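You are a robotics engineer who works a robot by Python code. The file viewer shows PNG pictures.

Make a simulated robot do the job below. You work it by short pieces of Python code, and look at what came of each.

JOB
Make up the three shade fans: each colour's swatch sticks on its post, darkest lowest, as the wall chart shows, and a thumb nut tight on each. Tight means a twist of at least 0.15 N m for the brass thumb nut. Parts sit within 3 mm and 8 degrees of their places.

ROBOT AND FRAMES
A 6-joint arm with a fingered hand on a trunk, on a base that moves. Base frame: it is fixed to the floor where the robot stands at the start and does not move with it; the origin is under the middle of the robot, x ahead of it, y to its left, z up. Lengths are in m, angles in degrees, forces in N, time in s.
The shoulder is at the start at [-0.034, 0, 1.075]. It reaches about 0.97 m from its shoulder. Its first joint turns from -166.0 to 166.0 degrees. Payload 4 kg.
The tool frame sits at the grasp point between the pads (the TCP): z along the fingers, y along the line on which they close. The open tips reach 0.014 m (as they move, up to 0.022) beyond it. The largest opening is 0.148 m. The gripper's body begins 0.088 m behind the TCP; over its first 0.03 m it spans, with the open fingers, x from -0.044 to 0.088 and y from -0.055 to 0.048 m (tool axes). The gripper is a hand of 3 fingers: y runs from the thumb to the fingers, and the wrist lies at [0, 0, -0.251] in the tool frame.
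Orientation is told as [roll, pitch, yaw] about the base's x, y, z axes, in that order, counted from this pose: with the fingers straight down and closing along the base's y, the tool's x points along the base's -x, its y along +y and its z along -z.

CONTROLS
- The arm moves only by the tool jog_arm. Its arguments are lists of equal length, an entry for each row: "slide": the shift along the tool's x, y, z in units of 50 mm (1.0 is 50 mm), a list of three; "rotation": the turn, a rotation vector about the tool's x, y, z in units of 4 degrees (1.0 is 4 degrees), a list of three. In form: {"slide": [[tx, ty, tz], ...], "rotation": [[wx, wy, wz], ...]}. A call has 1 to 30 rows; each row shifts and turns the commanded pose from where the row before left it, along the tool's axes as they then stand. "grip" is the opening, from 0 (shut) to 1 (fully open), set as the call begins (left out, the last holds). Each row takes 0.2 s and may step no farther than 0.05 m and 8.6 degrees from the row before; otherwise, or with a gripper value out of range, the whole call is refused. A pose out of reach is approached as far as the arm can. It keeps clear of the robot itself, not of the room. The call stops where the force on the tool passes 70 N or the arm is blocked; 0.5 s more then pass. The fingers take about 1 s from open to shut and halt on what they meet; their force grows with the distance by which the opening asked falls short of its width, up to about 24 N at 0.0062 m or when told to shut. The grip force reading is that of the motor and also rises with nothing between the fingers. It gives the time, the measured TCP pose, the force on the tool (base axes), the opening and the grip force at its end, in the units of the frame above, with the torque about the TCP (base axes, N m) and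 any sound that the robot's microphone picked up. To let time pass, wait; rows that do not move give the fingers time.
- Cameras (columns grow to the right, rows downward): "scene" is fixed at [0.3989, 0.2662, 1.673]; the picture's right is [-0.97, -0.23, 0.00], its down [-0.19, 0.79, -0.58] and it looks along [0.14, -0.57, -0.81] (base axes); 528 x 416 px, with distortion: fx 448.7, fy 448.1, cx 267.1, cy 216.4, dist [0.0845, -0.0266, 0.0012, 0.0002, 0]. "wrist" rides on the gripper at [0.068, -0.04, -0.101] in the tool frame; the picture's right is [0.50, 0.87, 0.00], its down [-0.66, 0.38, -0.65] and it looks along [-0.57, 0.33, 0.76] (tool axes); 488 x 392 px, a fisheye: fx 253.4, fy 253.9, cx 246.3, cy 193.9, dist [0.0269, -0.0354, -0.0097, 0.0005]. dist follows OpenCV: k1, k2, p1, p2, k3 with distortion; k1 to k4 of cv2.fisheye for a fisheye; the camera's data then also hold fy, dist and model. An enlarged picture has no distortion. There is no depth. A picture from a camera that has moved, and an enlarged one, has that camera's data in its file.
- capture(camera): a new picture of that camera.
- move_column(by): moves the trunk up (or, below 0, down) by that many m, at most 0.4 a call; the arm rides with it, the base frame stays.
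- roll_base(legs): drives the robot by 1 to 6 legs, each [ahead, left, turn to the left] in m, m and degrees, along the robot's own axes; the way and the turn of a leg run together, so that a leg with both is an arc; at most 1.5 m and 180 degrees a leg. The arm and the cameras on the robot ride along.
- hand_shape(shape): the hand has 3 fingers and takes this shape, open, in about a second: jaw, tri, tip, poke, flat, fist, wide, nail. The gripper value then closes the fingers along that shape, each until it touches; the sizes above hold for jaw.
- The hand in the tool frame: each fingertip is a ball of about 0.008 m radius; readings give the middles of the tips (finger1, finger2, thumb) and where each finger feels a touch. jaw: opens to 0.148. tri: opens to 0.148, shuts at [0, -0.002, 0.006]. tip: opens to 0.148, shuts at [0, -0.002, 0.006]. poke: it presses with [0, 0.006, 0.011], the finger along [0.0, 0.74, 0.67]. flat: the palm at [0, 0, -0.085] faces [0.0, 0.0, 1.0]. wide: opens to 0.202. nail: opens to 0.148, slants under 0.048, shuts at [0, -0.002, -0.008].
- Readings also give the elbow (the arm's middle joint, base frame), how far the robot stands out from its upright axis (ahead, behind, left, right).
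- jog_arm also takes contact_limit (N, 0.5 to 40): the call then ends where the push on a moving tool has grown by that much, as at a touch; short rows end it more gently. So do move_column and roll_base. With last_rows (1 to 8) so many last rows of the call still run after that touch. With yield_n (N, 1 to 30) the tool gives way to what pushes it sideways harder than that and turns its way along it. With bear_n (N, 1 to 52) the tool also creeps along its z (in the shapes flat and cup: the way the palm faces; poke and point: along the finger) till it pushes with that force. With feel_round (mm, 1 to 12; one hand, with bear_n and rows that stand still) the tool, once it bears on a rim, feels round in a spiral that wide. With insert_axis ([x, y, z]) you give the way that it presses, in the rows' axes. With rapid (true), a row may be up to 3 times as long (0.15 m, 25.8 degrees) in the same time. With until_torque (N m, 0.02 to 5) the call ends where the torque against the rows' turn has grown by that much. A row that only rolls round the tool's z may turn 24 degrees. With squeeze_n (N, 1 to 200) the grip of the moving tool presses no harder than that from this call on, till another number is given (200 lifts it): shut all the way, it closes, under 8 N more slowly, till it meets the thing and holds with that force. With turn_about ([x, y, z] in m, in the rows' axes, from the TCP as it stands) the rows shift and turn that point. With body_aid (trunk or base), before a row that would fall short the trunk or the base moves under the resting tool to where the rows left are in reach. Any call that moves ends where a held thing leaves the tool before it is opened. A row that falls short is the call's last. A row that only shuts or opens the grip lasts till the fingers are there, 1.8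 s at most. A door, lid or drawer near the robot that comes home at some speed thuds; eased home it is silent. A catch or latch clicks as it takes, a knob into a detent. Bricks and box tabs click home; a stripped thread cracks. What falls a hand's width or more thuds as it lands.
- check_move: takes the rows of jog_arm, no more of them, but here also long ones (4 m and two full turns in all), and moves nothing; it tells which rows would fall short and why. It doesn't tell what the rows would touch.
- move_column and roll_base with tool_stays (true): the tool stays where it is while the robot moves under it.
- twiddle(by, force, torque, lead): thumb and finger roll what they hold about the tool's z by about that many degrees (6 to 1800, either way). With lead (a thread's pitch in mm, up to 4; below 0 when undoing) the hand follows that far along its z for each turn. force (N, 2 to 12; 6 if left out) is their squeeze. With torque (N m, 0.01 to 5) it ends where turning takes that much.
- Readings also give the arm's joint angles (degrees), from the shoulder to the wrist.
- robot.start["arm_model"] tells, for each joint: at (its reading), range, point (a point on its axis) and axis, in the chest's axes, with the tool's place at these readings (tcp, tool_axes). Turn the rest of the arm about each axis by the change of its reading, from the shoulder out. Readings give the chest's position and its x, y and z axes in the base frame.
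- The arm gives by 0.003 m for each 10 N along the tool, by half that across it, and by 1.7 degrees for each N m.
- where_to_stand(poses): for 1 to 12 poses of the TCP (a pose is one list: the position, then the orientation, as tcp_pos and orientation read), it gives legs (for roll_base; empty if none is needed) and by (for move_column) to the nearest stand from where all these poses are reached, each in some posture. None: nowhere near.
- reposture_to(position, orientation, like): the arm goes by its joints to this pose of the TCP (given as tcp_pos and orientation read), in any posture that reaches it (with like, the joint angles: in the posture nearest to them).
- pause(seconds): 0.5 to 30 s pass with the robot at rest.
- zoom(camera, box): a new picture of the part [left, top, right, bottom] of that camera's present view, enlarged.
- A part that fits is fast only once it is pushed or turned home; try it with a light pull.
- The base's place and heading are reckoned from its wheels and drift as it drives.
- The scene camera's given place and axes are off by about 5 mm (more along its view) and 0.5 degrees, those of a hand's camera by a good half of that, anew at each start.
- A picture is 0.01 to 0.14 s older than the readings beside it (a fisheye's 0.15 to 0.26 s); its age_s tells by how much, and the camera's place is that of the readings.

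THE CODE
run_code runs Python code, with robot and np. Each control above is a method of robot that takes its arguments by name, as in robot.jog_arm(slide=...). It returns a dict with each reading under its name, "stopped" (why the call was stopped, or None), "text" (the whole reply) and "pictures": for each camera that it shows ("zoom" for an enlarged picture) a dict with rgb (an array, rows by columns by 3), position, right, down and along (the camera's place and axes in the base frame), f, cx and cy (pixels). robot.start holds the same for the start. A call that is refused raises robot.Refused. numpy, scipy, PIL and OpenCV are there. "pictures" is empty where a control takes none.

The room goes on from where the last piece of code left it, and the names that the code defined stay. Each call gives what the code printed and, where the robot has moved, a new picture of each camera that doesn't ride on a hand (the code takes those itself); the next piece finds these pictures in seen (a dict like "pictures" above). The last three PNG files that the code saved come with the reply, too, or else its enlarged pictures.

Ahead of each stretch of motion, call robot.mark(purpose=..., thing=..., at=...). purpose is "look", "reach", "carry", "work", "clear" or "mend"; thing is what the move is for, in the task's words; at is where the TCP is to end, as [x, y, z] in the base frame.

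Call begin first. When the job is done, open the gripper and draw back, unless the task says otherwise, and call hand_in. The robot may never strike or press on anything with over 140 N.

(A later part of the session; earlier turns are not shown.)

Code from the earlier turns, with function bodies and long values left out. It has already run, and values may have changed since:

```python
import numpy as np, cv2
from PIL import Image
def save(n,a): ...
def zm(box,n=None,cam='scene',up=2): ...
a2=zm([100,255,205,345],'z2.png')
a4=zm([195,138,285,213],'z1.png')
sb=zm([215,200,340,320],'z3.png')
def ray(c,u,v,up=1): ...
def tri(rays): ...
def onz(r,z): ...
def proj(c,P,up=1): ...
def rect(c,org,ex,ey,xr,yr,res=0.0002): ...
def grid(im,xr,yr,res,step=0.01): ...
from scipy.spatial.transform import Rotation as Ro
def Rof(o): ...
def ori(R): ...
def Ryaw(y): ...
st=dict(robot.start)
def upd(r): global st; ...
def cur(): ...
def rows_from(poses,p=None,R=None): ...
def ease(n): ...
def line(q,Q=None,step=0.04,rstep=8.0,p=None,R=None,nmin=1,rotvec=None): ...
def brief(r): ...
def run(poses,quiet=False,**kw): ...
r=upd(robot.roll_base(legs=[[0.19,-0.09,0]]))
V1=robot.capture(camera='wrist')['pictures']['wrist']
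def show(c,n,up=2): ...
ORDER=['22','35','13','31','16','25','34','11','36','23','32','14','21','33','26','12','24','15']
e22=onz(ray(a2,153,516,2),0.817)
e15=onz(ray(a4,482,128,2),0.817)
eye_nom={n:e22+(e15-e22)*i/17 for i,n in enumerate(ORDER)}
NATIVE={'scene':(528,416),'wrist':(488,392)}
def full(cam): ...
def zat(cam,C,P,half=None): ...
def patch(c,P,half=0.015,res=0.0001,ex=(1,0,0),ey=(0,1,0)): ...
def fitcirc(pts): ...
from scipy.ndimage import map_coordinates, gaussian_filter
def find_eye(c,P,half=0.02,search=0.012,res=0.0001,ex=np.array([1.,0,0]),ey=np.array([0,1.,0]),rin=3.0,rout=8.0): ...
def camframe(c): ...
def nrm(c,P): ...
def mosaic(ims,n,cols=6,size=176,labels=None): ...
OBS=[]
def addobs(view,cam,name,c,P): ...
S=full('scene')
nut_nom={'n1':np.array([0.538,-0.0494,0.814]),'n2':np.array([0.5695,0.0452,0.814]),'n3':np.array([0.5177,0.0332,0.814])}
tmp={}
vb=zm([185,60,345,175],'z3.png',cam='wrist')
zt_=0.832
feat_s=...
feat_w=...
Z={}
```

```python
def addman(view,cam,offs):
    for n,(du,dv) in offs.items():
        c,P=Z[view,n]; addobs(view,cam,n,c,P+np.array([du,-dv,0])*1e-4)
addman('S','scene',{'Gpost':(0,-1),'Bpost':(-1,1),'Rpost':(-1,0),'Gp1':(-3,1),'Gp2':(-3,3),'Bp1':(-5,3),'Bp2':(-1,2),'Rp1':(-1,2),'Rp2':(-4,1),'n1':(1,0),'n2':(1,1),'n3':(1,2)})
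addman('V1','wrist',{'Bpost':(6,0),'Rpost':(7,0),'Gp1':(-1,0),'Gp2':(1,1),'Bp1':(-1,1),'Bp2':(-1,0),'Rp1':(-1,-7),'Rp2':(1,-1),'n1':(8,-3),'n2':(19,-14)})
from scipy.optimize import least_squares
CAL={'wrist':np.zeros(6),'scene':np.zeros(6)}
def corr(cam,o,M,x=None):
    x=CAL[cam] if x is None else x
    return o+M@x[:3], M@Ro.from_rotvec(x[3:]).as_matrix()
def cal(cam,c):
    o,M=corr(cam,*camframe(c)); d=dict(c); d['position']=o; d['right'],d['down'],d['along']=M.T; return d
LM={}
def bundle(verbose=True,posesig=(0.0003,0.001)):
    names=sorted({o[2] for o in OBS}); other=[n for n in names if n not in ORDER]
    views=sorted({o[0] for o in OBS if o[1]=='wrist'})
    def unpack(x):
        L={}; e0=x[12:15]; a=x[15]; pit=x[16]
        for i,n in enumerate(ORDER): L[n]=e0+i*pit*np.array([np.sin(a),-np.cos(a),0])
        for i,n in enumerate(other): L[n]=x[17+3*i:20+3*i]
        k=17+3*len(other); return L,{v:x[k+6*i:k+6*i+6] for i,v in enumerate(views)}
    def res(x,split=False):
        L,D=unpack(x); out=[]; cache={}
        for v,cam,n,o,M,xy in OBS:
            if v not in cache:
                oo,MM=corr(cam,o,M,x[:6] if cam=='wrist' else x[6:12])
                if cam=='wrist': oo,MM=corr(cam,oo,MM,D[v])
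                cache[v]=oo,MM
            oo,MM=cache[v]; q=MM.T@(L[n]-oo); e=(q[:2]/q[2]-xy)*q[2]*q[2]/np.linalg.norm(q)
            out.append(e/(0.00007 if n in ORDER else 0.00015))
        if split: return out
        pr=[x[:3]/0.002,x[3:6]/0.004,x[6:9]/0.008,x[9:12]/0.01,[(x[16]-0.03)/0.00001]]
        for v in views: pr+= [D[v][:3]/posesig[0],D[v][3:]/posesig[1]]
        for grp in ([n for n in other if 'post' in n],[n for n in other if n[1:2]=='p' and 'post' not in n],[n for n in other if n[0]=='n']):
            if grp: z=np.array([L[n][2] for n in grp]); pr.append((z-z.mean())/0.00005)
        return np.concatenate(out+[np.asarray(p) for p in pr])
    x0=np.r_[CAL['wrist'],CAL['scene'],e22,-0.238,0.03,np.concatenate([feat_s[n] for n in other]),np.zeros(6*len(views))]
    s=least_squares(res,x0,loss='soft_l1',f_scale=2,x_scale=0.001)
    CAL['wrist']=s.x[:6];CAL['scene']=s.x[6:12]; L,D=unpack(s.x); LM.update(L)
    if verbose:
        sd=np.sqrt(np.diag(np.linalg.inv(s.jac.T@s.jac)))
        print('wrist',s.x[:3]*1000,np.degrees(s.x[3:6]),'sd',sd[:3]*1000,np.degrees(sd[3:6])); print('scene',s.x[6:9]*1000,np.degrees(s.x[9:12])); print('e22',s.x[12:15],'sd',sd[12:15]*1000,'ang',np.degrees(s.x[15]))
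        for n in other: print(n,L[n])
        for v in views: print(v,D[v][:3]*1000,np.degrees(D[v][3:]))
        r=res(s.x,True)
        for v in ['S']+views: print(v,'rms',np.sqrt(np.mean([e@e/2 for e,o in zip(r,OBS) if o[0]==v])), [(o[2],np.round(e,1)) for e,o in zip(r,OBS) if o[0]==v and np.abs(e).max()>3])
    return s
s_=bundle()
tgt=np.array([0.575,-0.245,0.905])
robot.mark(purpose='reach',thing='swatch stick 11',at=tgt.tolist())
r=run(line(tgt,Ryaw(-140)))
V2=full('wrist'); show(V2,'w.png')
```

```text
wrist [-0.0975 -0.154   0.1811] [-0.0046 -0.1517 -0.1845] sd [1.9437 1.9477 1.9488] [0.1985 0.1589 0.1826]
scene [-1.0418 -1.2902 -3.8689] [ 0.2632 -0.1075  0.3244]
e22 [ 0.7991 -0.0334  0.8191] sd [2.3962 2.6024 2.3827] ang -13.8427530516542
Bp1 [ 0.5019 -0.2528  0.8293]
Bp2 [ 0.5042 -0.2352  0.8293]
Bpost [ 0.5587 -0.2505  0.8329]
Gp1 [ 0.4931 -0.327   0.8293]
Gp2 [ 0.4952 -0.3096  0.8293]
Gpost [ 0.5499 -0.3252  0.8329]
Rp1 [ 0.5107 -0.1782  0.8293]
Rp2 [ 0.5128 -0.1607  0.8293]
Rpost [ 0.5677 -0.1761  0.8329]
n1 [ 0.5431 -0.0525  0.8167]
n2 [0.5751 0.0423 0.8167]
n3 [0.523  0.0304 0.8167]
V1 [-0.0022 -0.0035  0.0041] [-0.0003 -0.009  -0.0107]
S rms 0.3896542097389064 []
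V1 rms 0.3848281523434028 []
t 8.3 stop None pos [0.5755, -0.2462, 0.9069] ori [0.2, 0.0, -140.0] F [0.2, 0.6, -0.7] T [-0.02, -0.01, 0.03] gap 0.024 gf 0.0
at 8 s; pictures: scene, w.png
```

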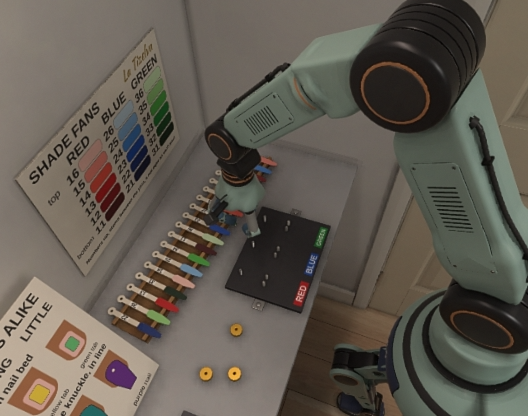

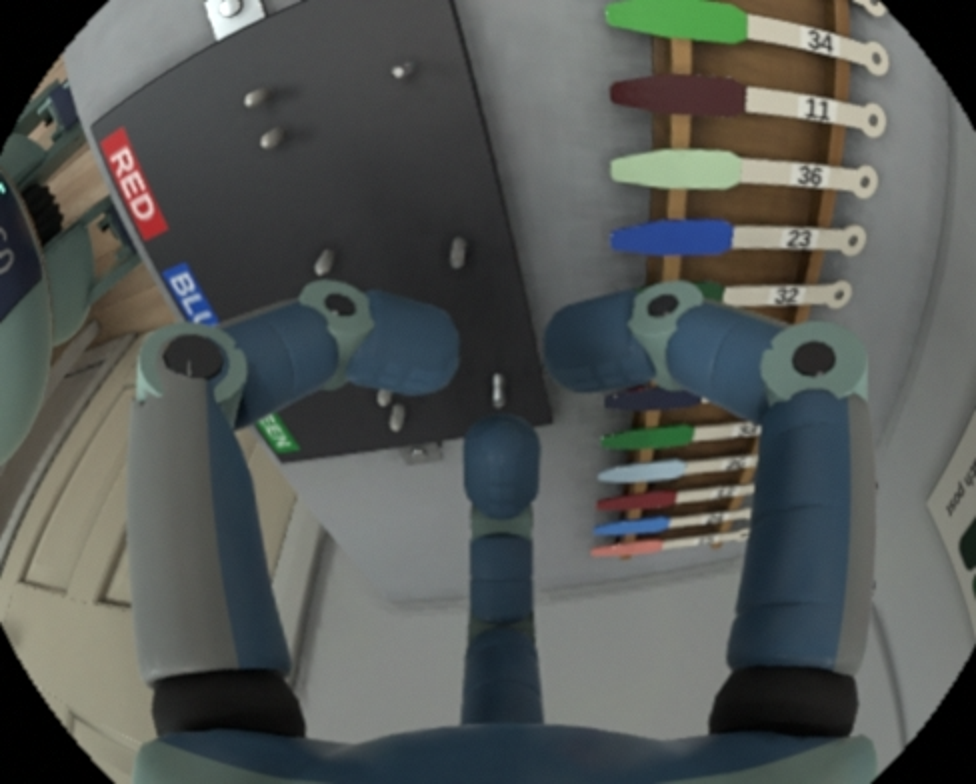

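```python
def rec_eyes(view,C,names=ORDER,fn='z1.png',search=0.007):
    ims=[];lab=[]
    for n in names:
        if (LM[n]-C['position'])@C['along']<0.02: continue
        c=zat('wrist',cal('wrist',C),LM[n],half=36)
        if c is None: continue
        cc=cal('wrist',c); e=find_eye(cc,LM[n],half=0.018,search=search)
        if e and e['score']>60 and e['sd']<0.08 and abs(e['r']-3.03)<0.2:
            o,M=camframe(c); OBS.append((view,'wrist',n,o,M,nrm(cc,e['P']))); ims.append(e['vis']);lab.append(n); print(n,(e['P']-LM[n])*1000,round(e['r'],2),round(e['sd'],2))
    if ims and fn: mosaic(ims,fn,labels=lab)
def rec_feats(view,C,names,fn='z2.png'):
    ims=[];lab=[]
    for n in names:
        P=LM[n].copy(); c=zat('wrist',cal('wrist',C),P,half=30)
        if c is None: continue
        Z[view,n]=(c,P,CAL['wrist'].copy()); im=patch(cal('wrist',c),P,0.013,0.0001); im=np.clip(im*1.5,0,255).astype(np.uint8) if n[0]!='n' else im.copy()
        im[130,127:134]=(255,0,0); im[127:134,130]=(255,0,0); ims.append(im);lab.append(n)
    mosaic(ims,fn,cols=4,size=260,labels=lab)
def addman2(view,offs):
    for n,(du,dv) in offs.items():
        c,P,x=Z[view,n]; o,M=camframe(c); oo,MM=corr('wrist',o,M,x); q=MM.T@(P+np.array([du,-dv,0])*1e-4-oo); OBS.append((view,'wrist',n,o,M,q[:2]/q[2]))
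rec_eyes('V2',V2)
rec_feats('V2',V2,['Rpost','Bpost','Gpost','Rp1','Rp2','Bp2','Gp1','Gp2'])
```

```text
34 [ 2.1014 -2.3279  0.    ] 3.07 0.01
11 [ 1.5274 -2.7177  0.    ] 3.06 0.01
36 [ 1.164  -3.1559  0.    ] 3.06 0.02
23 [ 0.7372 -3.4943  0.    ] 3.07 0.02
32 [ 0.251  -3.6044  0.    ] 3.05 0.02
at 8 s; pictures: z1.png, z2.png
```

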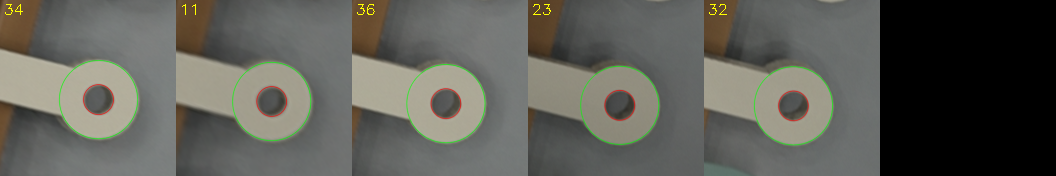

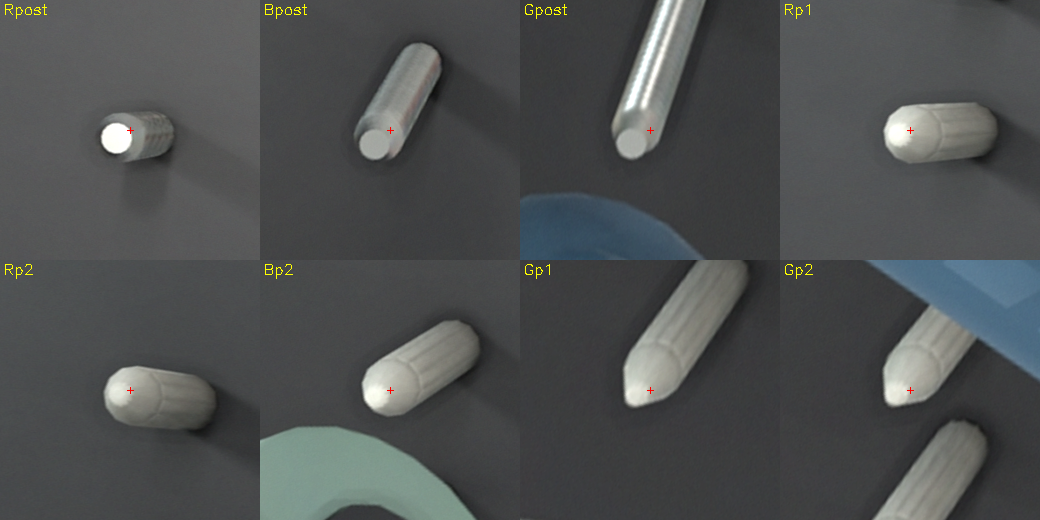

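```python
addman2('V2',{'Rpost':(-13,8),'Bpost':(-16,14),'Gpost':(-19,14),'Rp1':(-12,4),'Rp2':(-12,3),'Bp2':(-14,9),'Gp1':(-15,7),'Gp2':(-15,7)})
s_=bundle()
def hv(a): a=np.radians(a); return np.array([np.cos(a),np.sin(a),0])
ANG=np.degrees(s_.x[15])
tgt=LM['11']-0.037*hv(ANG)+0.005*hv(ANG-90)+[0,0,0.035]
robot.mark(purpose='reach',thing='swatch stick 11',at=tgt.tolist())
r=run(line(tgt,Ryaw(ANG-180))); print(tgt, r['joint angles'],r['fingertips'])
V3=full('wrist'); show(V3,'w.png')
rec_eyes('V3',V3)
rec_feats('V3',V3,['Rpost','Bpost','Gpost','Rp1','Rp2','Bp1','Bp2','n1'])
```

```text
wrist [ 0.1017 -2.3161 -1.6288] [-0.4402 -0.1018 -0.0865] sd [0.6894 1.5195 1.7289] [0.0658 0.146  0.1653]
scene [ 3.6081  2.6501 -5.4684] [ 0.5044 -0.3527  0.7305]
e22 [ 0.7997 -0.0336  0.8224] sd [1.1203 1.1621 2.2958] ang -14.02241003994261
Bp1 [ 0.5019 -0.2523  0.8303]
Bp2 [ 0.5042 -0.2346  0.8303]
Bpost [ 0.5585 -0.25    0.8346]
Gp1 [ 0.4929 -0.3265  0.8303]
Gp2 [ 0.495  -0.3091  0.8303]
Gpost [ 0.5494 -0.3247  0.8346]
Rp1 [ 0.5109 -0.1776  0.8303]
Rp2 [ 0.513  -0.16    0.8303]
Rpost [ 0.5677 -0.1756  0.8346]
n1 [ 0.5438 -0.052   0.8179]
n2 [0.576  0.0427 0.8179]
n3 [0.5239 0.0311 0.8179]
V1 [-0.0383  0.1509 -0.2205] [-0.0317 -0.0675  0.1104]
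V2 [ 0.0406 -0.2016  0.1803] [ 0.0107  0.0583 -0.1261]
S rms 0.4173945243824285 []
V1 rms 0.40146737993481046 []
V2 rms 0.36285017217281046 []
t 10.4 stop None pos [0.7113, -0.2329, 0.856] ori [0.0, -0.2, 166.2] F [-0.4, -0.4, -0.5] T [0.05, 0.01, 0.01] gap 0.024 gf 0.0
[ 0.7117 -0.2332  0.8574] [15.2, 36.5, 0.0, 85.8, 3.4, 48.5, 86.9] [[0.0174, 0.0101, -0.0079], [-0.0171, 0.0106, -0.0085], [-0.0002, -0.0201, -0.0082]]
35 [ 5.074  -5.0664  0.    ] 2.99 0.01
13 [ 4.7534 -4.7483  0.    ] 3.0 0.01
31 [ 4.4414 -4.4304  0.    ] 3.01 0.01
16 [ 4.0895 -4.192   0.    ] 3.04 0.01
25 [ 3.7666 -3.9283  0.    ] 3.04 0.01
34 [ 3.4119 -3.7554  0.    ] 3.04 0.01
11 [ 3.0711 -3.5138  0.    ] 3.01 0.02
36 [ 2.7707 -3.2904  0.    ] 2.99 0.01
26 [ 0.4799 -2.4495  0.    ] 2.99 0.02
12 [ 0.1096 -2.3494  0.    ] 2.98 0.04
24 [-0.3226 -2.358   0.    ] 2.98 0.02
15 [-0.7494 -2.4033  0.    ] 2.99 0.03
at 10 s; pictures: scene, w.png, z1.png, z2.png
```

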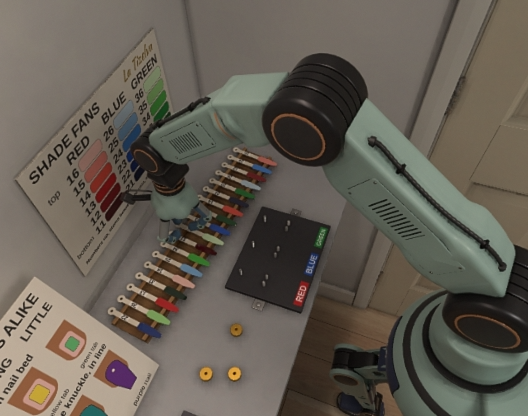

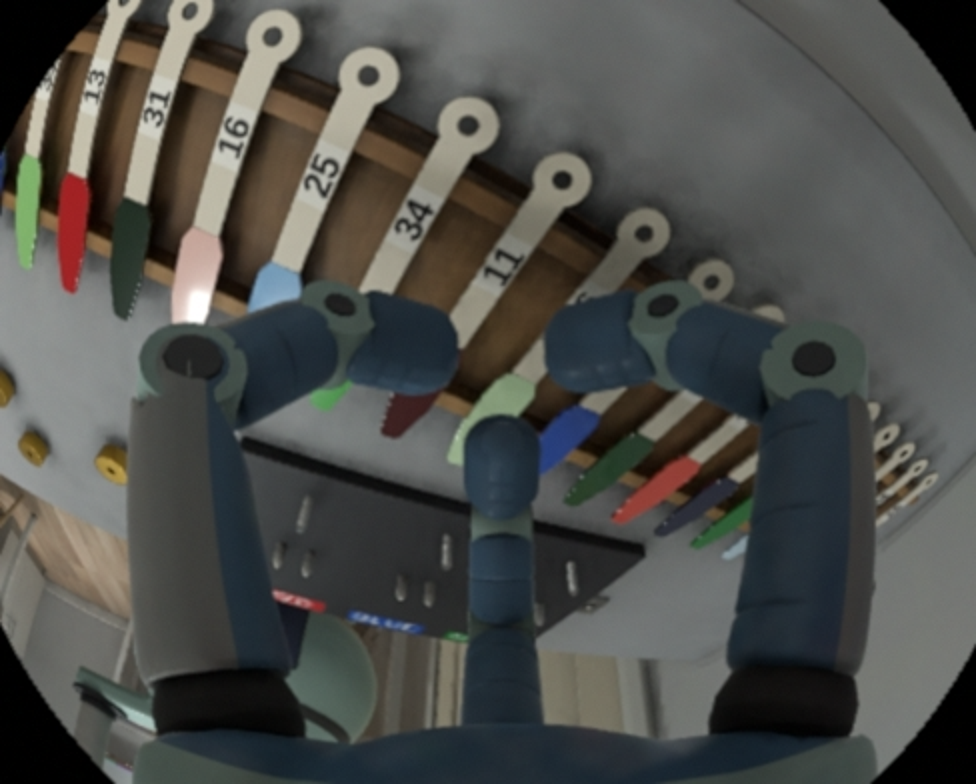

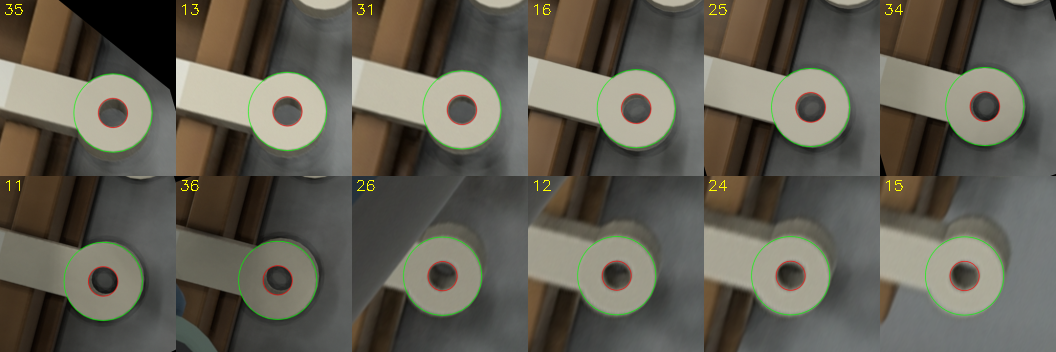

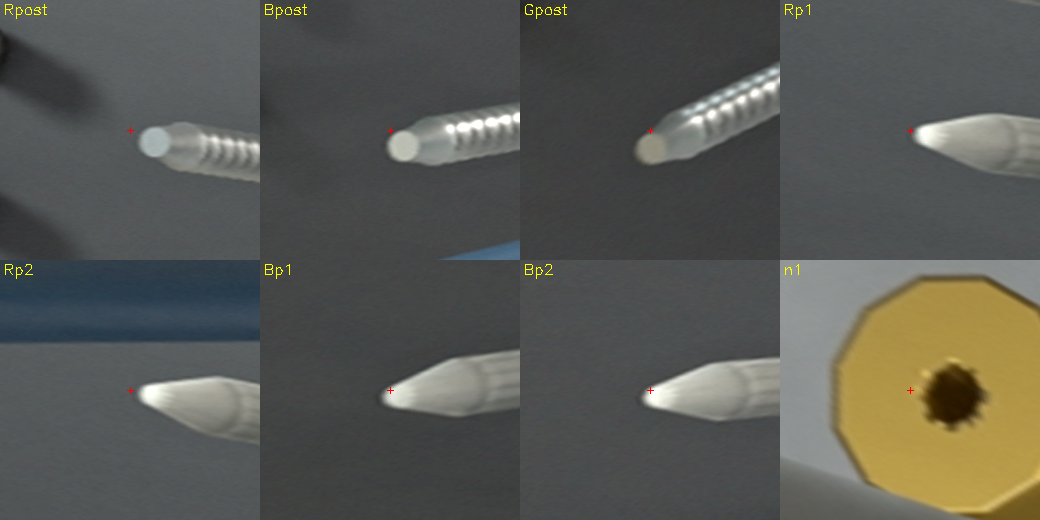

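```python
OBS[:]=[o for o in OBS if not(o[0]=='V3' and o[2] in('11','36'))]
addman2('V3',{'Rpost':(24,12),'Bpost':(13,16),'Gpost':(1,19),'Rp1':(16,4),'Rp2':(21,5),'Bp1':(5,8),'Bp2':(4,8),'n1':(44,5)})
s_=bundle()
hz=zm([150,110,350,290],'z1.png',cam='wrist')
S=full('scene'); u,v=proj(cal('scene',S),cur()[0]); hs=zm([u-36,v-34,u+36,v+22],'z2.png')
rz=zm([20,0,150,110],'z3.png',cam='wrist')
```

```text
wrist [ 0.9539 -0.6013 -0.07  ] [-0.3253 -0.4419  0.2214] sd [0.8948 1.3023 1.4932] [0.0432 0.1717 0.1794]
scene [-5.1875 -1.2478 -4.5868] [0.3789 0.1663 1.2209]
e22 [ 0.8033 -0.0389  0.8216] sd [1.0685 0.9491 1.9728] ang -14.753053251257604
Bp1 [ 0.5026 -0.2538  0.8304]
Bp2 [ 0.505  -0.2363  0.8304]
Bpost [ 0.5592 -0.2523  0.8346]
Gp1 [ 0.4927 -0.3278  0.8304]
Gp2 [ 0.495  -0.3105  0.8304]
Gpost [ 0.5492 -0.3267  0.8346]
Rp1 [ 0.5125 -0.1793  0.8304]
Rp2 [ 0.5148 -0.1619  0.8304]
Rpost [ 0.5693 -0.178   0.8346]
n1 [ 0.547  -0.0541  0.8178]
n2 [0.5804 0.0402 0.8178]
n3 [0.5281 0.0292 0.8178]
V1 [-0.216   0.0917 -0.5256] [-0.0141 -0.2068  0.3226]
V2 [ 1.5248 -0.2643  0.3212] [-0.0482 -0.029   0.0121]
V3 [-0.4026  0.1415  0.1123] [ 0.0449  0.3437 -0.3069]
S rms 0.47802089061075803 []
V1 rms 0.42090497752005074 []
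V2 rms 0.5865403048417556 []
V3 rms 0.33230375569766746 []
at 10 s; pictures: z1.png, z2.png, z3.png
```

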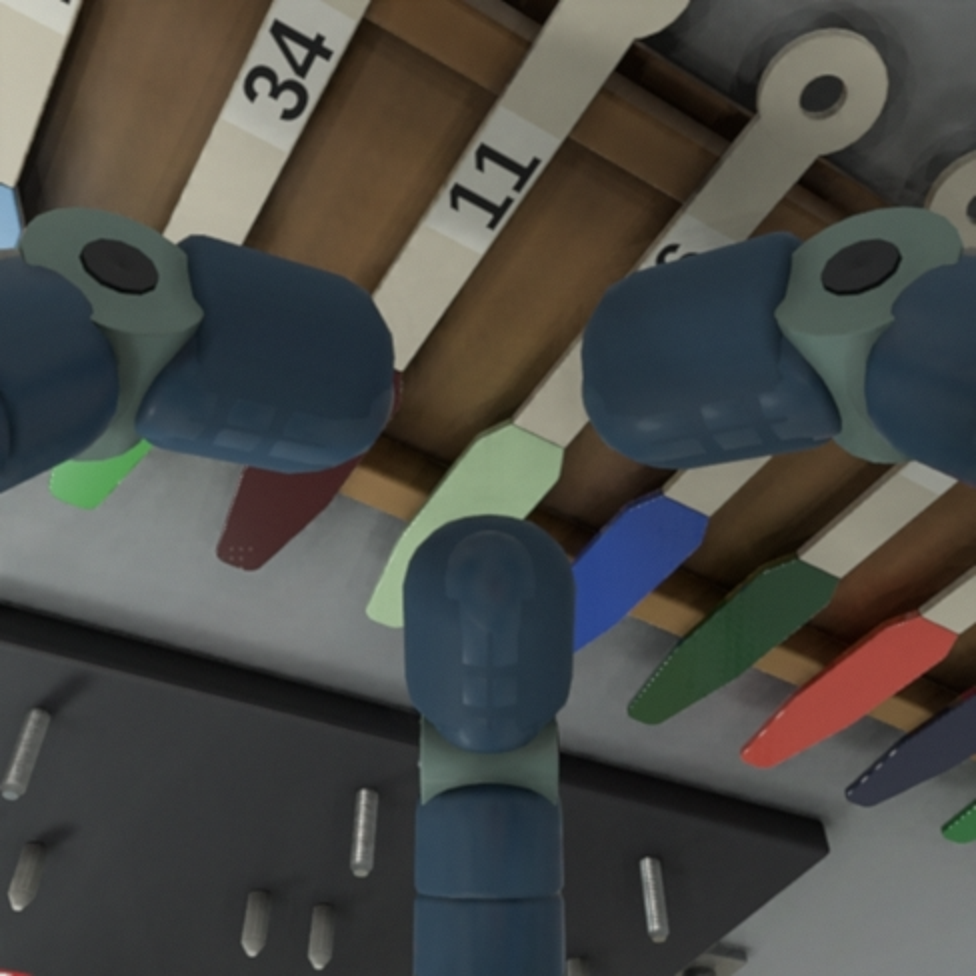

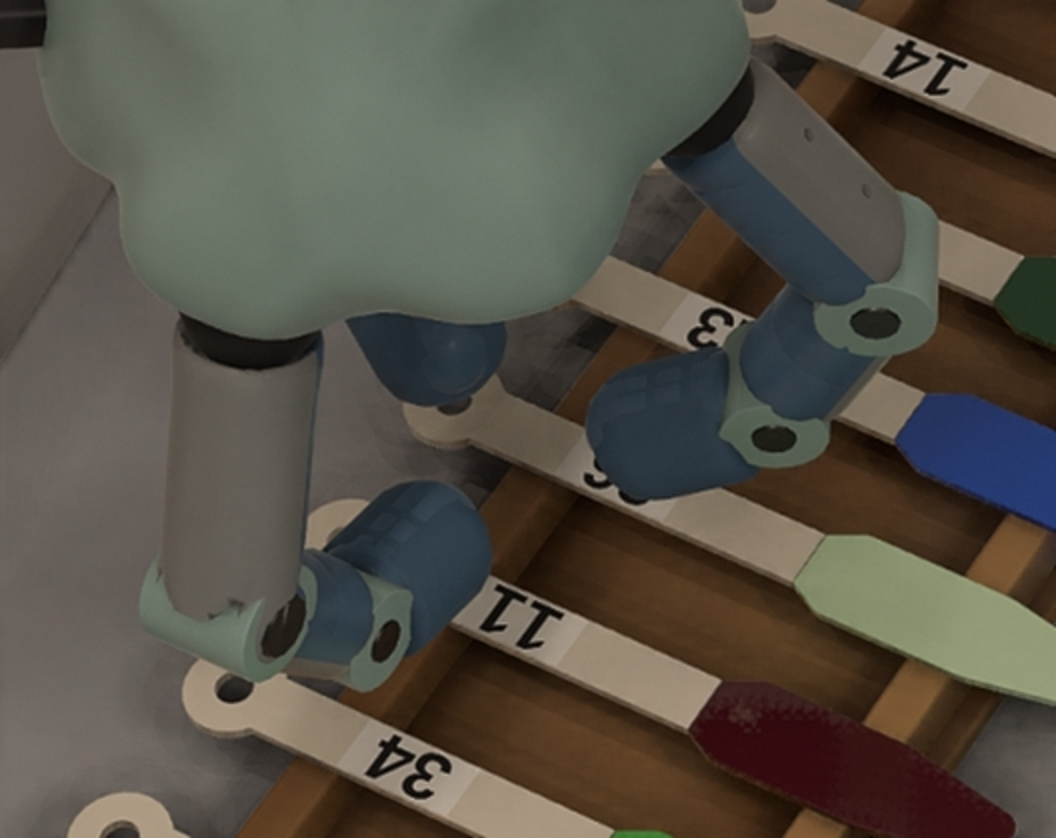

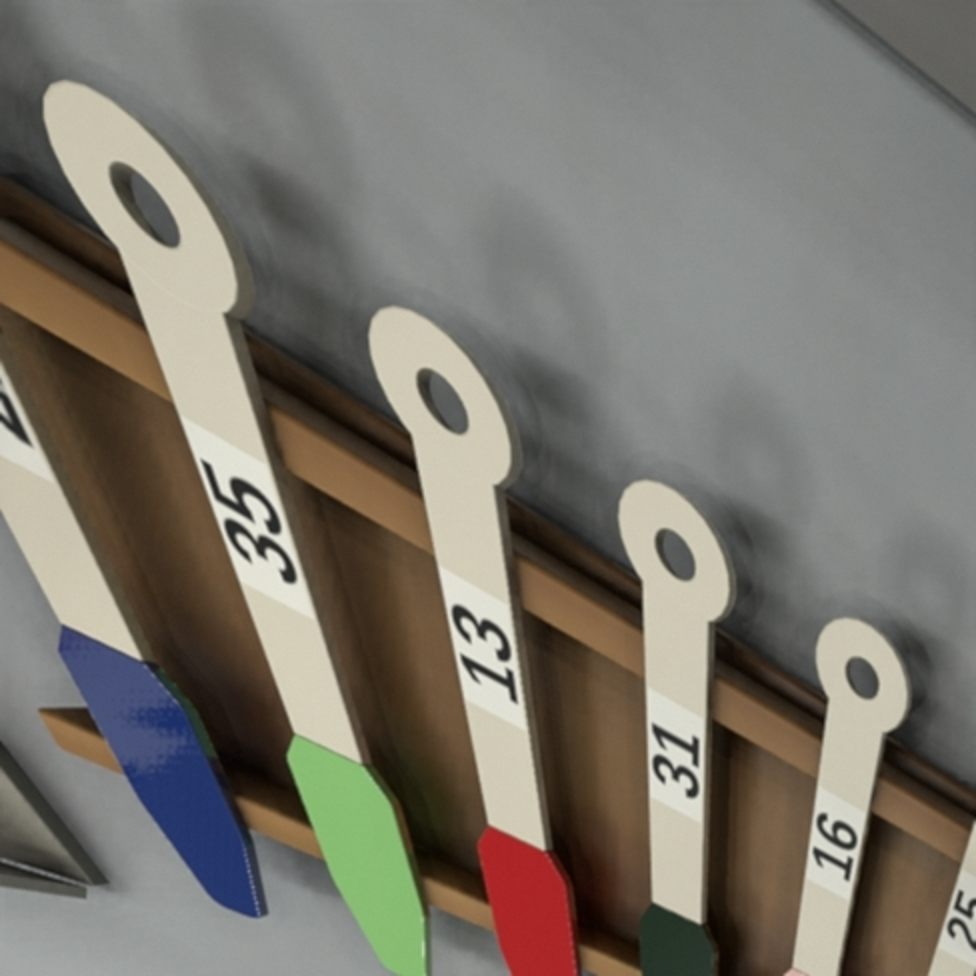

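```python
def disc(cam,C,u,v,half,thr=0.55):
    c=robot.zoom(camera=cam,box=[u-half,v-half,u+half,v+half])['pictures']['zoom']
    o,d=ray(C,u,v); uu,vv=proj(c,o+d*0.1)
    im=c['rgb'].astype(float); G=gaussian_filter(im[...,1],1.5)
    lo=np.median(G[int(vv)-6:int(vv)+6,int(uu)-6:int(uu)+6])
    from scipy.ndimage import label, binary_fill_holes, binary_opening
    rr=np.hypot(*(np.mgrid[:G.shape[0],:G.shape[1]]-np.array([vv,uu])[:,None,None]))
    green=(im[...,1]-im[...,0]>(4 if cam=='scene' else 8))&(im[...,1]>im[...,2]+3)&(G>lo+12)
    hi=np.median(G[green&(rr<170)])
    m=binary_opening(G<(lo+hi)/2,iterations=3); L,n=label(m); m=binary_fill_holes(L==L[int(vv),int(uu)])
    ys,xs=np.nonzero(m); x=(xs-c['cx'])/c['f']; y=(ys-c['cy'])/c['f']; w=(1+x*x+y*y)**-1.5
    d=np.stack([x,y,np.ones_like(x)],1); d/=np.linalg.norm(d,axis=1)[:,None]; d=(d*w[:,None]).sum(0)
    vis=c['rgb'].copy(); cs,_=cv2.findContours(m.astype(np.uint8),cv2.RETR_EXTERNAL,cv2.CHAIN_APPROX_NONE); cv2.drawContours(vis,cs,-1,(255,0,0),1)
    return c,d[:2]/d[2],vis
HD=[];ims=[]
for k,j,(u,v) in (('th','mid',(192,356)),('th','dist',(340,304)),('f1','dist',(663,305)),('f1','mid',(815,358))):
    c,xy,vis=disc('wrist',V3,u/2-.25,v/2-.25,26); HD.append(('wrist',k,j,camframe(c),xy)); ims.append(vis)
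for k,j,(u,v) in (('th','mid',(282,627)),('th','dist',(385,642)),('f2','mid',(876,323)),('f2','dist',(774,438))):
    o,d=ray(hs,u,v,2); uu,vv=proj(S,o+d); c,xy,vis=disc('scene',S,uu,vv,7); HD.append(('scene',k,j,camframe(c),xy)); ims.append(vis)
mosaic(ims,'z1.png',cols=4,size=260)
s_=bundle(posesig=(0.0006,0.004))
pV3,RV3=cur(); print(RV3.T@(V3['position']-pV3), RV3.T@camframe(V3)[1])
```

```text
wrist [ 0.1913 -0.4886 -0.0626] [-0.2545 -0.1769  0.0301] sd [0.9169 1.333  1.5132] [0.1256 0.176  0.1771]
scene [-2.4114 -0.8062 -4.2894] [0.4146 0.0081 1.0223]
e22 [ 0.802  -0.038   0.8217] sd [1.1689 1.0165 2.0084] ang -14.484395032256328
Bp1 [ 0.5024 -0.2543  0.8303]
Bp2 [ 0.5048 -0.2367  0.8303]
Bpost [ 0.5591 -0.2525  0.8346]
Gp1 [ 0.4929 -0.3284  0.8303]
Gp2 [ 0.4951 -0.311   0.8303]
Gpost [ 0.5494 -0.327   0.8346]
Rp1 [ 0.512  -0.1797  0.8303]
Rp2 [ 0.5143 -0.1622  0.8303]
Rpost [ 0.5688 -0.1782  0.8346]
n1 [ 0.5459 -0.0543  0.8178]
n2 [0.5789 0.0401 0.8178]
n3 [0.5267 0.0288 0.8178]
V1 [-0.4503  0.0219 -0.5642] [-0.0971 -0.3087  0.3165]
V2 [ 1.9881 -0.4334  0.343 ] [-0.1691 -0.1577  0.0207]
V3 [-0.6755  0.357   0.1768] [ 0.0312  0.2831 -0.2983]
S rms 0.4398771644707022 []
V1 rms 0.4177290894678063 []
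V2 rms 0.39155106801933764 []
V3 rms 0.30874822110089206 []
[ 0.0671 -0.0387 -0.1034] [[ 0.4981 -0.6582 -0.5645]
 [ 0.8671  0.378   0.3242]
 [-0.0001 -0.6509  0.7591]]
at 10 s; pictures: z1.png
```

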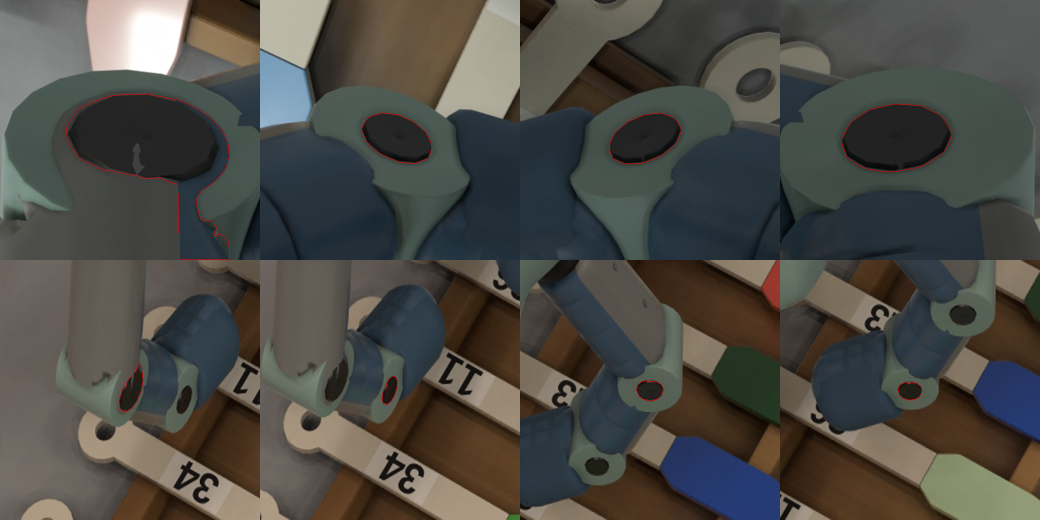

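```python
from scipy.ndimage import label, binary_fill_holes, binary_opening, binary_closing
c=robot.zoom(camera='wrist',box=[96-26,178-26,96+26,178+26])['pictures']['zoom']
G=gaussian_filter(c['rgb'][...,1].astype(float),1.5); o,d=ray(V3,96,176); uu,vv=proj(c,o+d*.1); lo=G[int(vv),int(uu)]
m=binary_opening(G<lo+13,iterations=3); L,n=label(m); m=L==L[int(vv),int(uu)]
cs,_=cv2.findContours(m.astype(np.uint8),cv2.RETR_EXTERNAL,cv2.CHAIN_APPROX_NONE); hull=cv2.convexHull(cs[0]); m=cv2.fillPoly(np.zeros(G.shape,np.uint8),[hull],1)>0
ys,xs=np.nonzero(m); x=(xs-c['cx'])/c['f']; y=(ys-c['cy'])/c['f']; w=(1+x*x+y*y)**-1.5
d=np.stack([x,y,np.ones_like(x)],1); d/=np.linalg.norm(d,axis=1)[:,None]; d=(d*w[:,None]).sum(0)
HD[0]=('wrist','th','mid',camframe(c),d[:2]/d[2]); vis=c['rgb'].copy(); cv2.drawContours(vis,[hull],-1,(255,0,0),1); save('z1.png',vis)
tC=RV3.T@(V3['position']-pV3); MC=RV3.T@camframe(V3)[1]
k0=len(s_.x)-6; oW,MW=corr('wrist',*corr('wrist',*camframe(V3)),s_.x[k0:])   # true wrist camera of V3 in the landmark frame
oS,MS=corr('scene',*camframe(S))
phi={'th':-90,'f1':30,'f2':150}; side={('wrist','th'):1,('wrist','f1'):-1,('scene','th'):-1,('scene','f2'):1}
def hres(x):
    t,M=corr('wrist',tC,MC,x[:6]); Rh=MW@M.T; ph=oW-Rh@t; out=[]
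    for cam,k,j,_,xy in HD:
        r,z,w=x[6:9] if j=='mid' else x[9:12]; a=np.radians(phi[k]); er=np.array([np.cos(a),np.sin(a),0]); et=np.array([-np.sin(a),np.cos(a),0])
        P=ph+Rh@(r*er+side[cam,k]*w*et+[0,0,z]); o,Mm=(oW,MW) if cam=='wrist' else (oS,MS); q=Mm.T@(P-o)
        out.append((q[:2]/q[2]-xy)*q[2]**2/np.linalg.norm(q)/(0.0001 if cam=='wrist' else 0.0002))
    out+=[x[:3]/0.002,x[3:6]/0.004,(ph-pV3)/0.001,Ro.from_matrix(Rh@RV3.T).as_rotvec()/0.005]
    hres.ph,hres.Rh,hres.t,hres.M=ph,Rh,t,M
    return np.concatenate(out)
sh=least_squares(hres,np.r_[np.zeros(6),0.06,-0.035,0.01,0.036,-0.018,0.009],x_scale=0.001); print(hres(sh.x).round(1))
print(sh.x[:3]*1000,np.degrees(sh.x[3:6]),sh.x[6:]*1000); print(np.sqrt(np.diag(np.linalg.inv(sh.jac.T@sh.jac)))*1000)
print(hres.ph,ori(hres.Rh),hres.t)
```

```text
[-1.9  0.2  1.8  0.8  1.8  0.4 -1.5 -0.8 -0.2  0.3  0.5  1.  -1.5 -0.6  0.6  0.9 -1.2  0.1  0.2 -1.3  0.9 -0.4  1.1 -1.3 -0.1  0.7 -0.1  0.2]
[-2.3511  0.2563  0.4964] [-0.2965  0.2084 -0.0927] [ 58.5912 -49.7684   8.1801  40.665  -20.4933   7.026 ]
[0.2427 0.6134 0.681  2.1799 2.2857 1.2186 0.0892 0.9208 0.2093 0.0748 0.9848 0.2894]
[ 0.7124 -0.2342  0.8559] [ -0.2041  -0.2325 166.2664] [ 0.0654 -0.0405 -0.1032]
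at 10 s; pictures: z1.png
```

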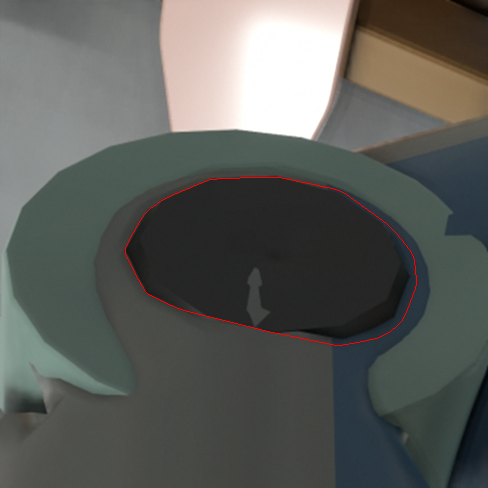

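```python
tH,MH=hres.t.copy(),hres.M.copy()
def viewcam(view,C):
    views=sorted({o[0] for o in OBS if o[1]=='wrist'}); i=views.index(view); k=len(s_.x)-6*len(views)+6*i
    o,M=corr('wrist',*corr('wrist',*camframe(C)),s_.x[k:k+6]); return withpose(C,o,M)
def withpose(c,o,M):
    d=dict(c); d['position']=o; d['right'],d['down'],d['along']=M.T; return d
def vrect(c,P,w=0.008,zr=(-0.025,0.004),res=0.00005):
    d=np.asarray(P)-c['position']; d[2]=0; d/=np.linalg.norm(d); ex=np.cross(d,[0,0,1])
    return rect(c,P,ex,[0,0,1],(-w,w),zr,res)
c=viewcam('V3',Z['V3','Bpost'][0]); c2=viewcam('V3',Z['V3','Bp1'][0]); c3=viewcam('V3',Z['V3','n1'][0])
A=[vrect(c,LM['Bpost']),vrect(c2,LM['Bp1']),vrect(c3,LM['n1'],w=0.015,zr=(-0.025,0.004))]
A=np.clip(np.hstack(A)*1.4,0,255).astype(np.uint8)
for mm in range(0,25,2): v=int((0.004+mm/1000)/0.00005); A[v,::6]=(255,255,0); cv2.putText(A,str(-mm),(2,v-2),0,0.4,(255,255,0),1)
save('z1.png',A)
for nm,cc,P,r in (('post',c,LM['Bpost'],2.5),('pin',c2,LM['Bp1'],3),('nut',c3,LM['n1'],12)):
    d=P-cc['position']; print(nm,'near-side drop mm',r*abs(d[2])/np.hypot(*d[:2]))
V3t=viewcam('V3',V3)
c=viewcam('V3',zat('wrist',V3t,LM['24']-0.01*hv(-14.5),half=30)); ANG=np.degrees(s_.x[15])
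P=LM['24']+0.005*hv(ANG+90)
B=rect(c,P,-hv(ANG),[0,0,1],(-0.005,0.045),(-0.016,0.006),0.00005)
B=np.clip(B*1.4,0,255).astype(np.uint8)
for mm in range(0,16,2): v=int((0.006+mm/1000)/0.00005); B[v,::6]=(255,255,0); cv2.putText(B,str(-mm),(2,v-2),0,0.4,(255,255,0),1)
save('z2.png',B)
c=viewcam('V3',zat('wrist',V3t,LM['34']-0.03*hv(-14.5),half=70))
xr=(-0.012,0.085);yr=(-0.04,0.04)
save('z3.png',grid(rect(c,LM['34']-[0,0,0.0016],-hv(ANG),-hv(ANG+90),xr,yr,0.0001),xr,yr,0.0001))
```

```text
post near-side drop mm 1.3491482079861508
pin near-side drop mm 1.3466930195270863
nut near-side drop mm 5.9166116116971414
at 10 s; pictures: z1.png, z2.png, z3.png
```

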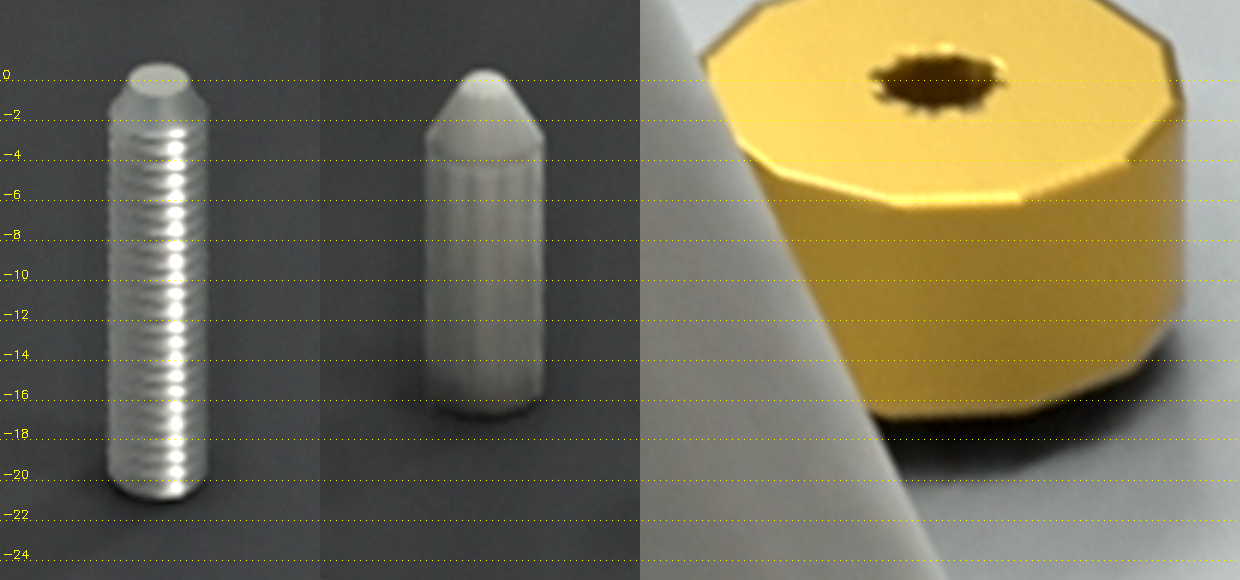

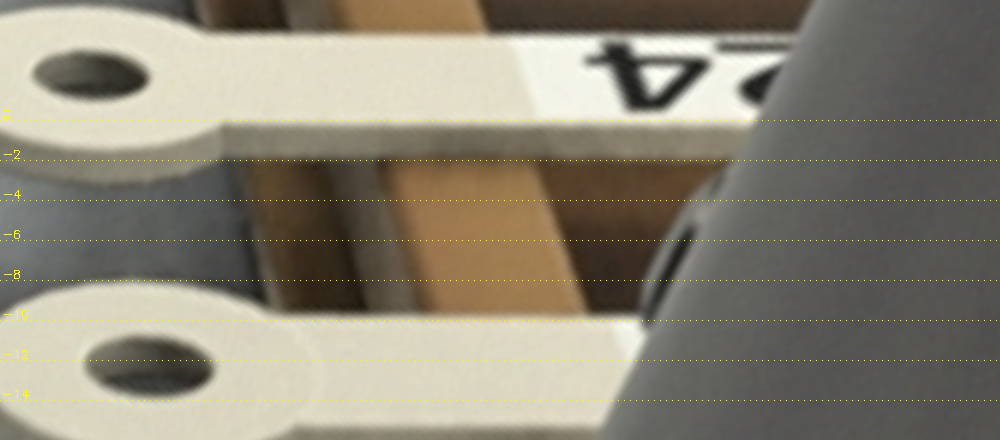

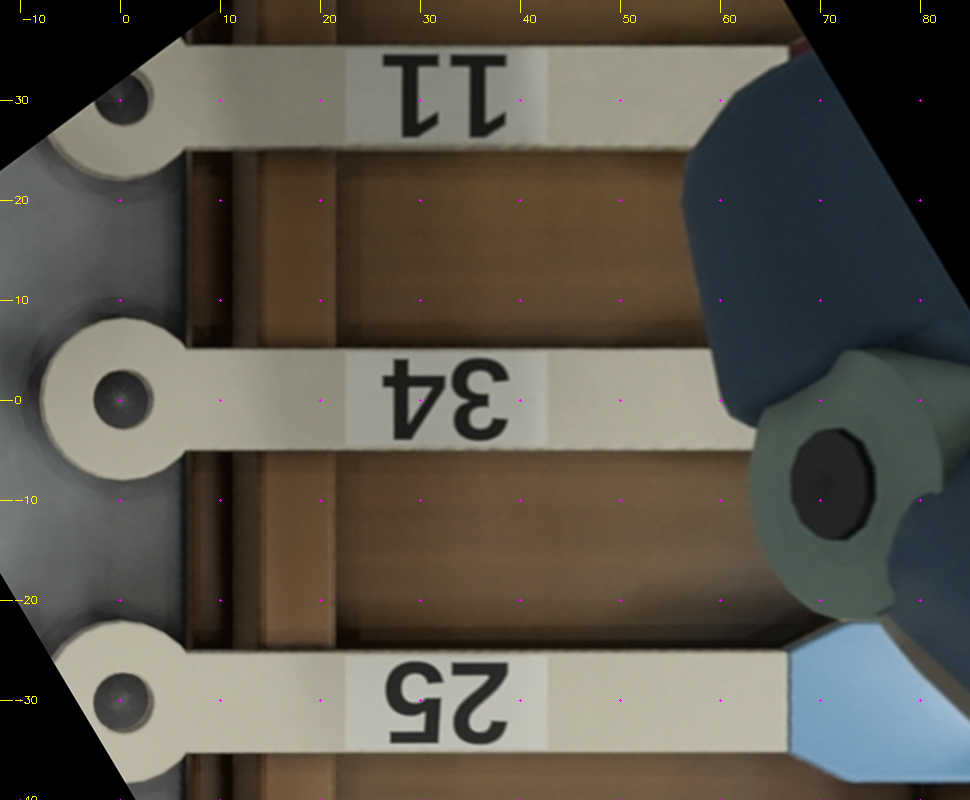

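```python
cmdp,cmdR=hres.ph.copy(),hres.Rh.copy()
def cur(): return cmdp.copy(),cmdR.copy()
def meas(): return np.array(st['tcp_pos'],float),Rof(st['orientation'])
LOG=[]
def run(poses,quiet=False,**kw):
    global cmdp,cmdR
    sl,ro=rows_from(poses)
    r=upd(robot.jog_arm(slide=sl,rotation=ro,**kw))
    cmdp,cmdR=poses[-1][0].copy(),poses[-1][1].copy()
    LOG.append((cmdp.copy(),ori(cmdR),r['tcp_pos'],r['orientation'],r['stopped']))
    if not quiet: brief(r)
    return r
def wcam(c,p=None,R=None):
    if p is None: p,R=cmdp,cmdR
    return withpose(c,p+R@tH,R@MH)
TH=0.0018; ZS=LM['11'][2]; ZR=ZS-TH
def grasp_pose(eye,ang,x0,ylat):
    R=Ryaw(ang-180); return np.asarray(eye)-R@np.array([x0,ylat,0]),R
g,Rg=grasp_pose(LM['11'],ANG,0.034,-0.005); g[2]=ZR+0.005
robot.mark(purpose='reach',thing='swatch stick 11',at=g.tolist())
r=run(line(g,Rg,step=0.012),grip=0.028/0.148); print(g,r['fingertips'])
V4=full('wrist'); show(V4,'w.png')
for n in ('25','34','11','36'):
    c=zat('wrist',wcam(V4),LM[n],half=40); e=find_eye(wcam(c),LM[n],half=0.012,search=0.005)
    print(n,None if e is None else ((e['P']-LM[n])*1000,e['r'],e['sd']))
hz=zm([160,80,360,270],'z1.png',cam='wrist')
S=full('scene'); u,v=proj(cal('scene',S),cmdp); hs=zm([u-30,v-28,u+30,v+20],'z2.png')
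```

```text
t 11.4 stop None pos [0.7134, -0.2363, 0.8255] ori [0.0, -0.1, 165.7] F [-0.4, -0.2, -0.2] T [0.04, 0.02, -0.02] gap 0.0275 gf 0.0
[ 0.7153 -0.2377  0.8249] [[0.0192, 0.0111, -0.0081], [-0.0192, 0.011, -0.008], [0.0004, -0.0216, -0.0081]]
25 (array([-0.7358, -0.3094,  0.    ]), np.float64(2.996230521913135), 0.015)
34 (array([-0.3775,  0.1313,  0.    ]), np.float64(2.991006346476684), np.float64(0.01865399322153196))
11 (array([-0.0361,  0.5502,  0.    ]), np.float64(2.972182843478164), np.float64(0.020988741532041756))
36 (array([-2.4694, -5.5745,  0.    ]), np.float64(3.878876181457328), np.float64(0.3554302873239357))
at 11 s; pictures: scene, w.png, z1.png, z2.png
```

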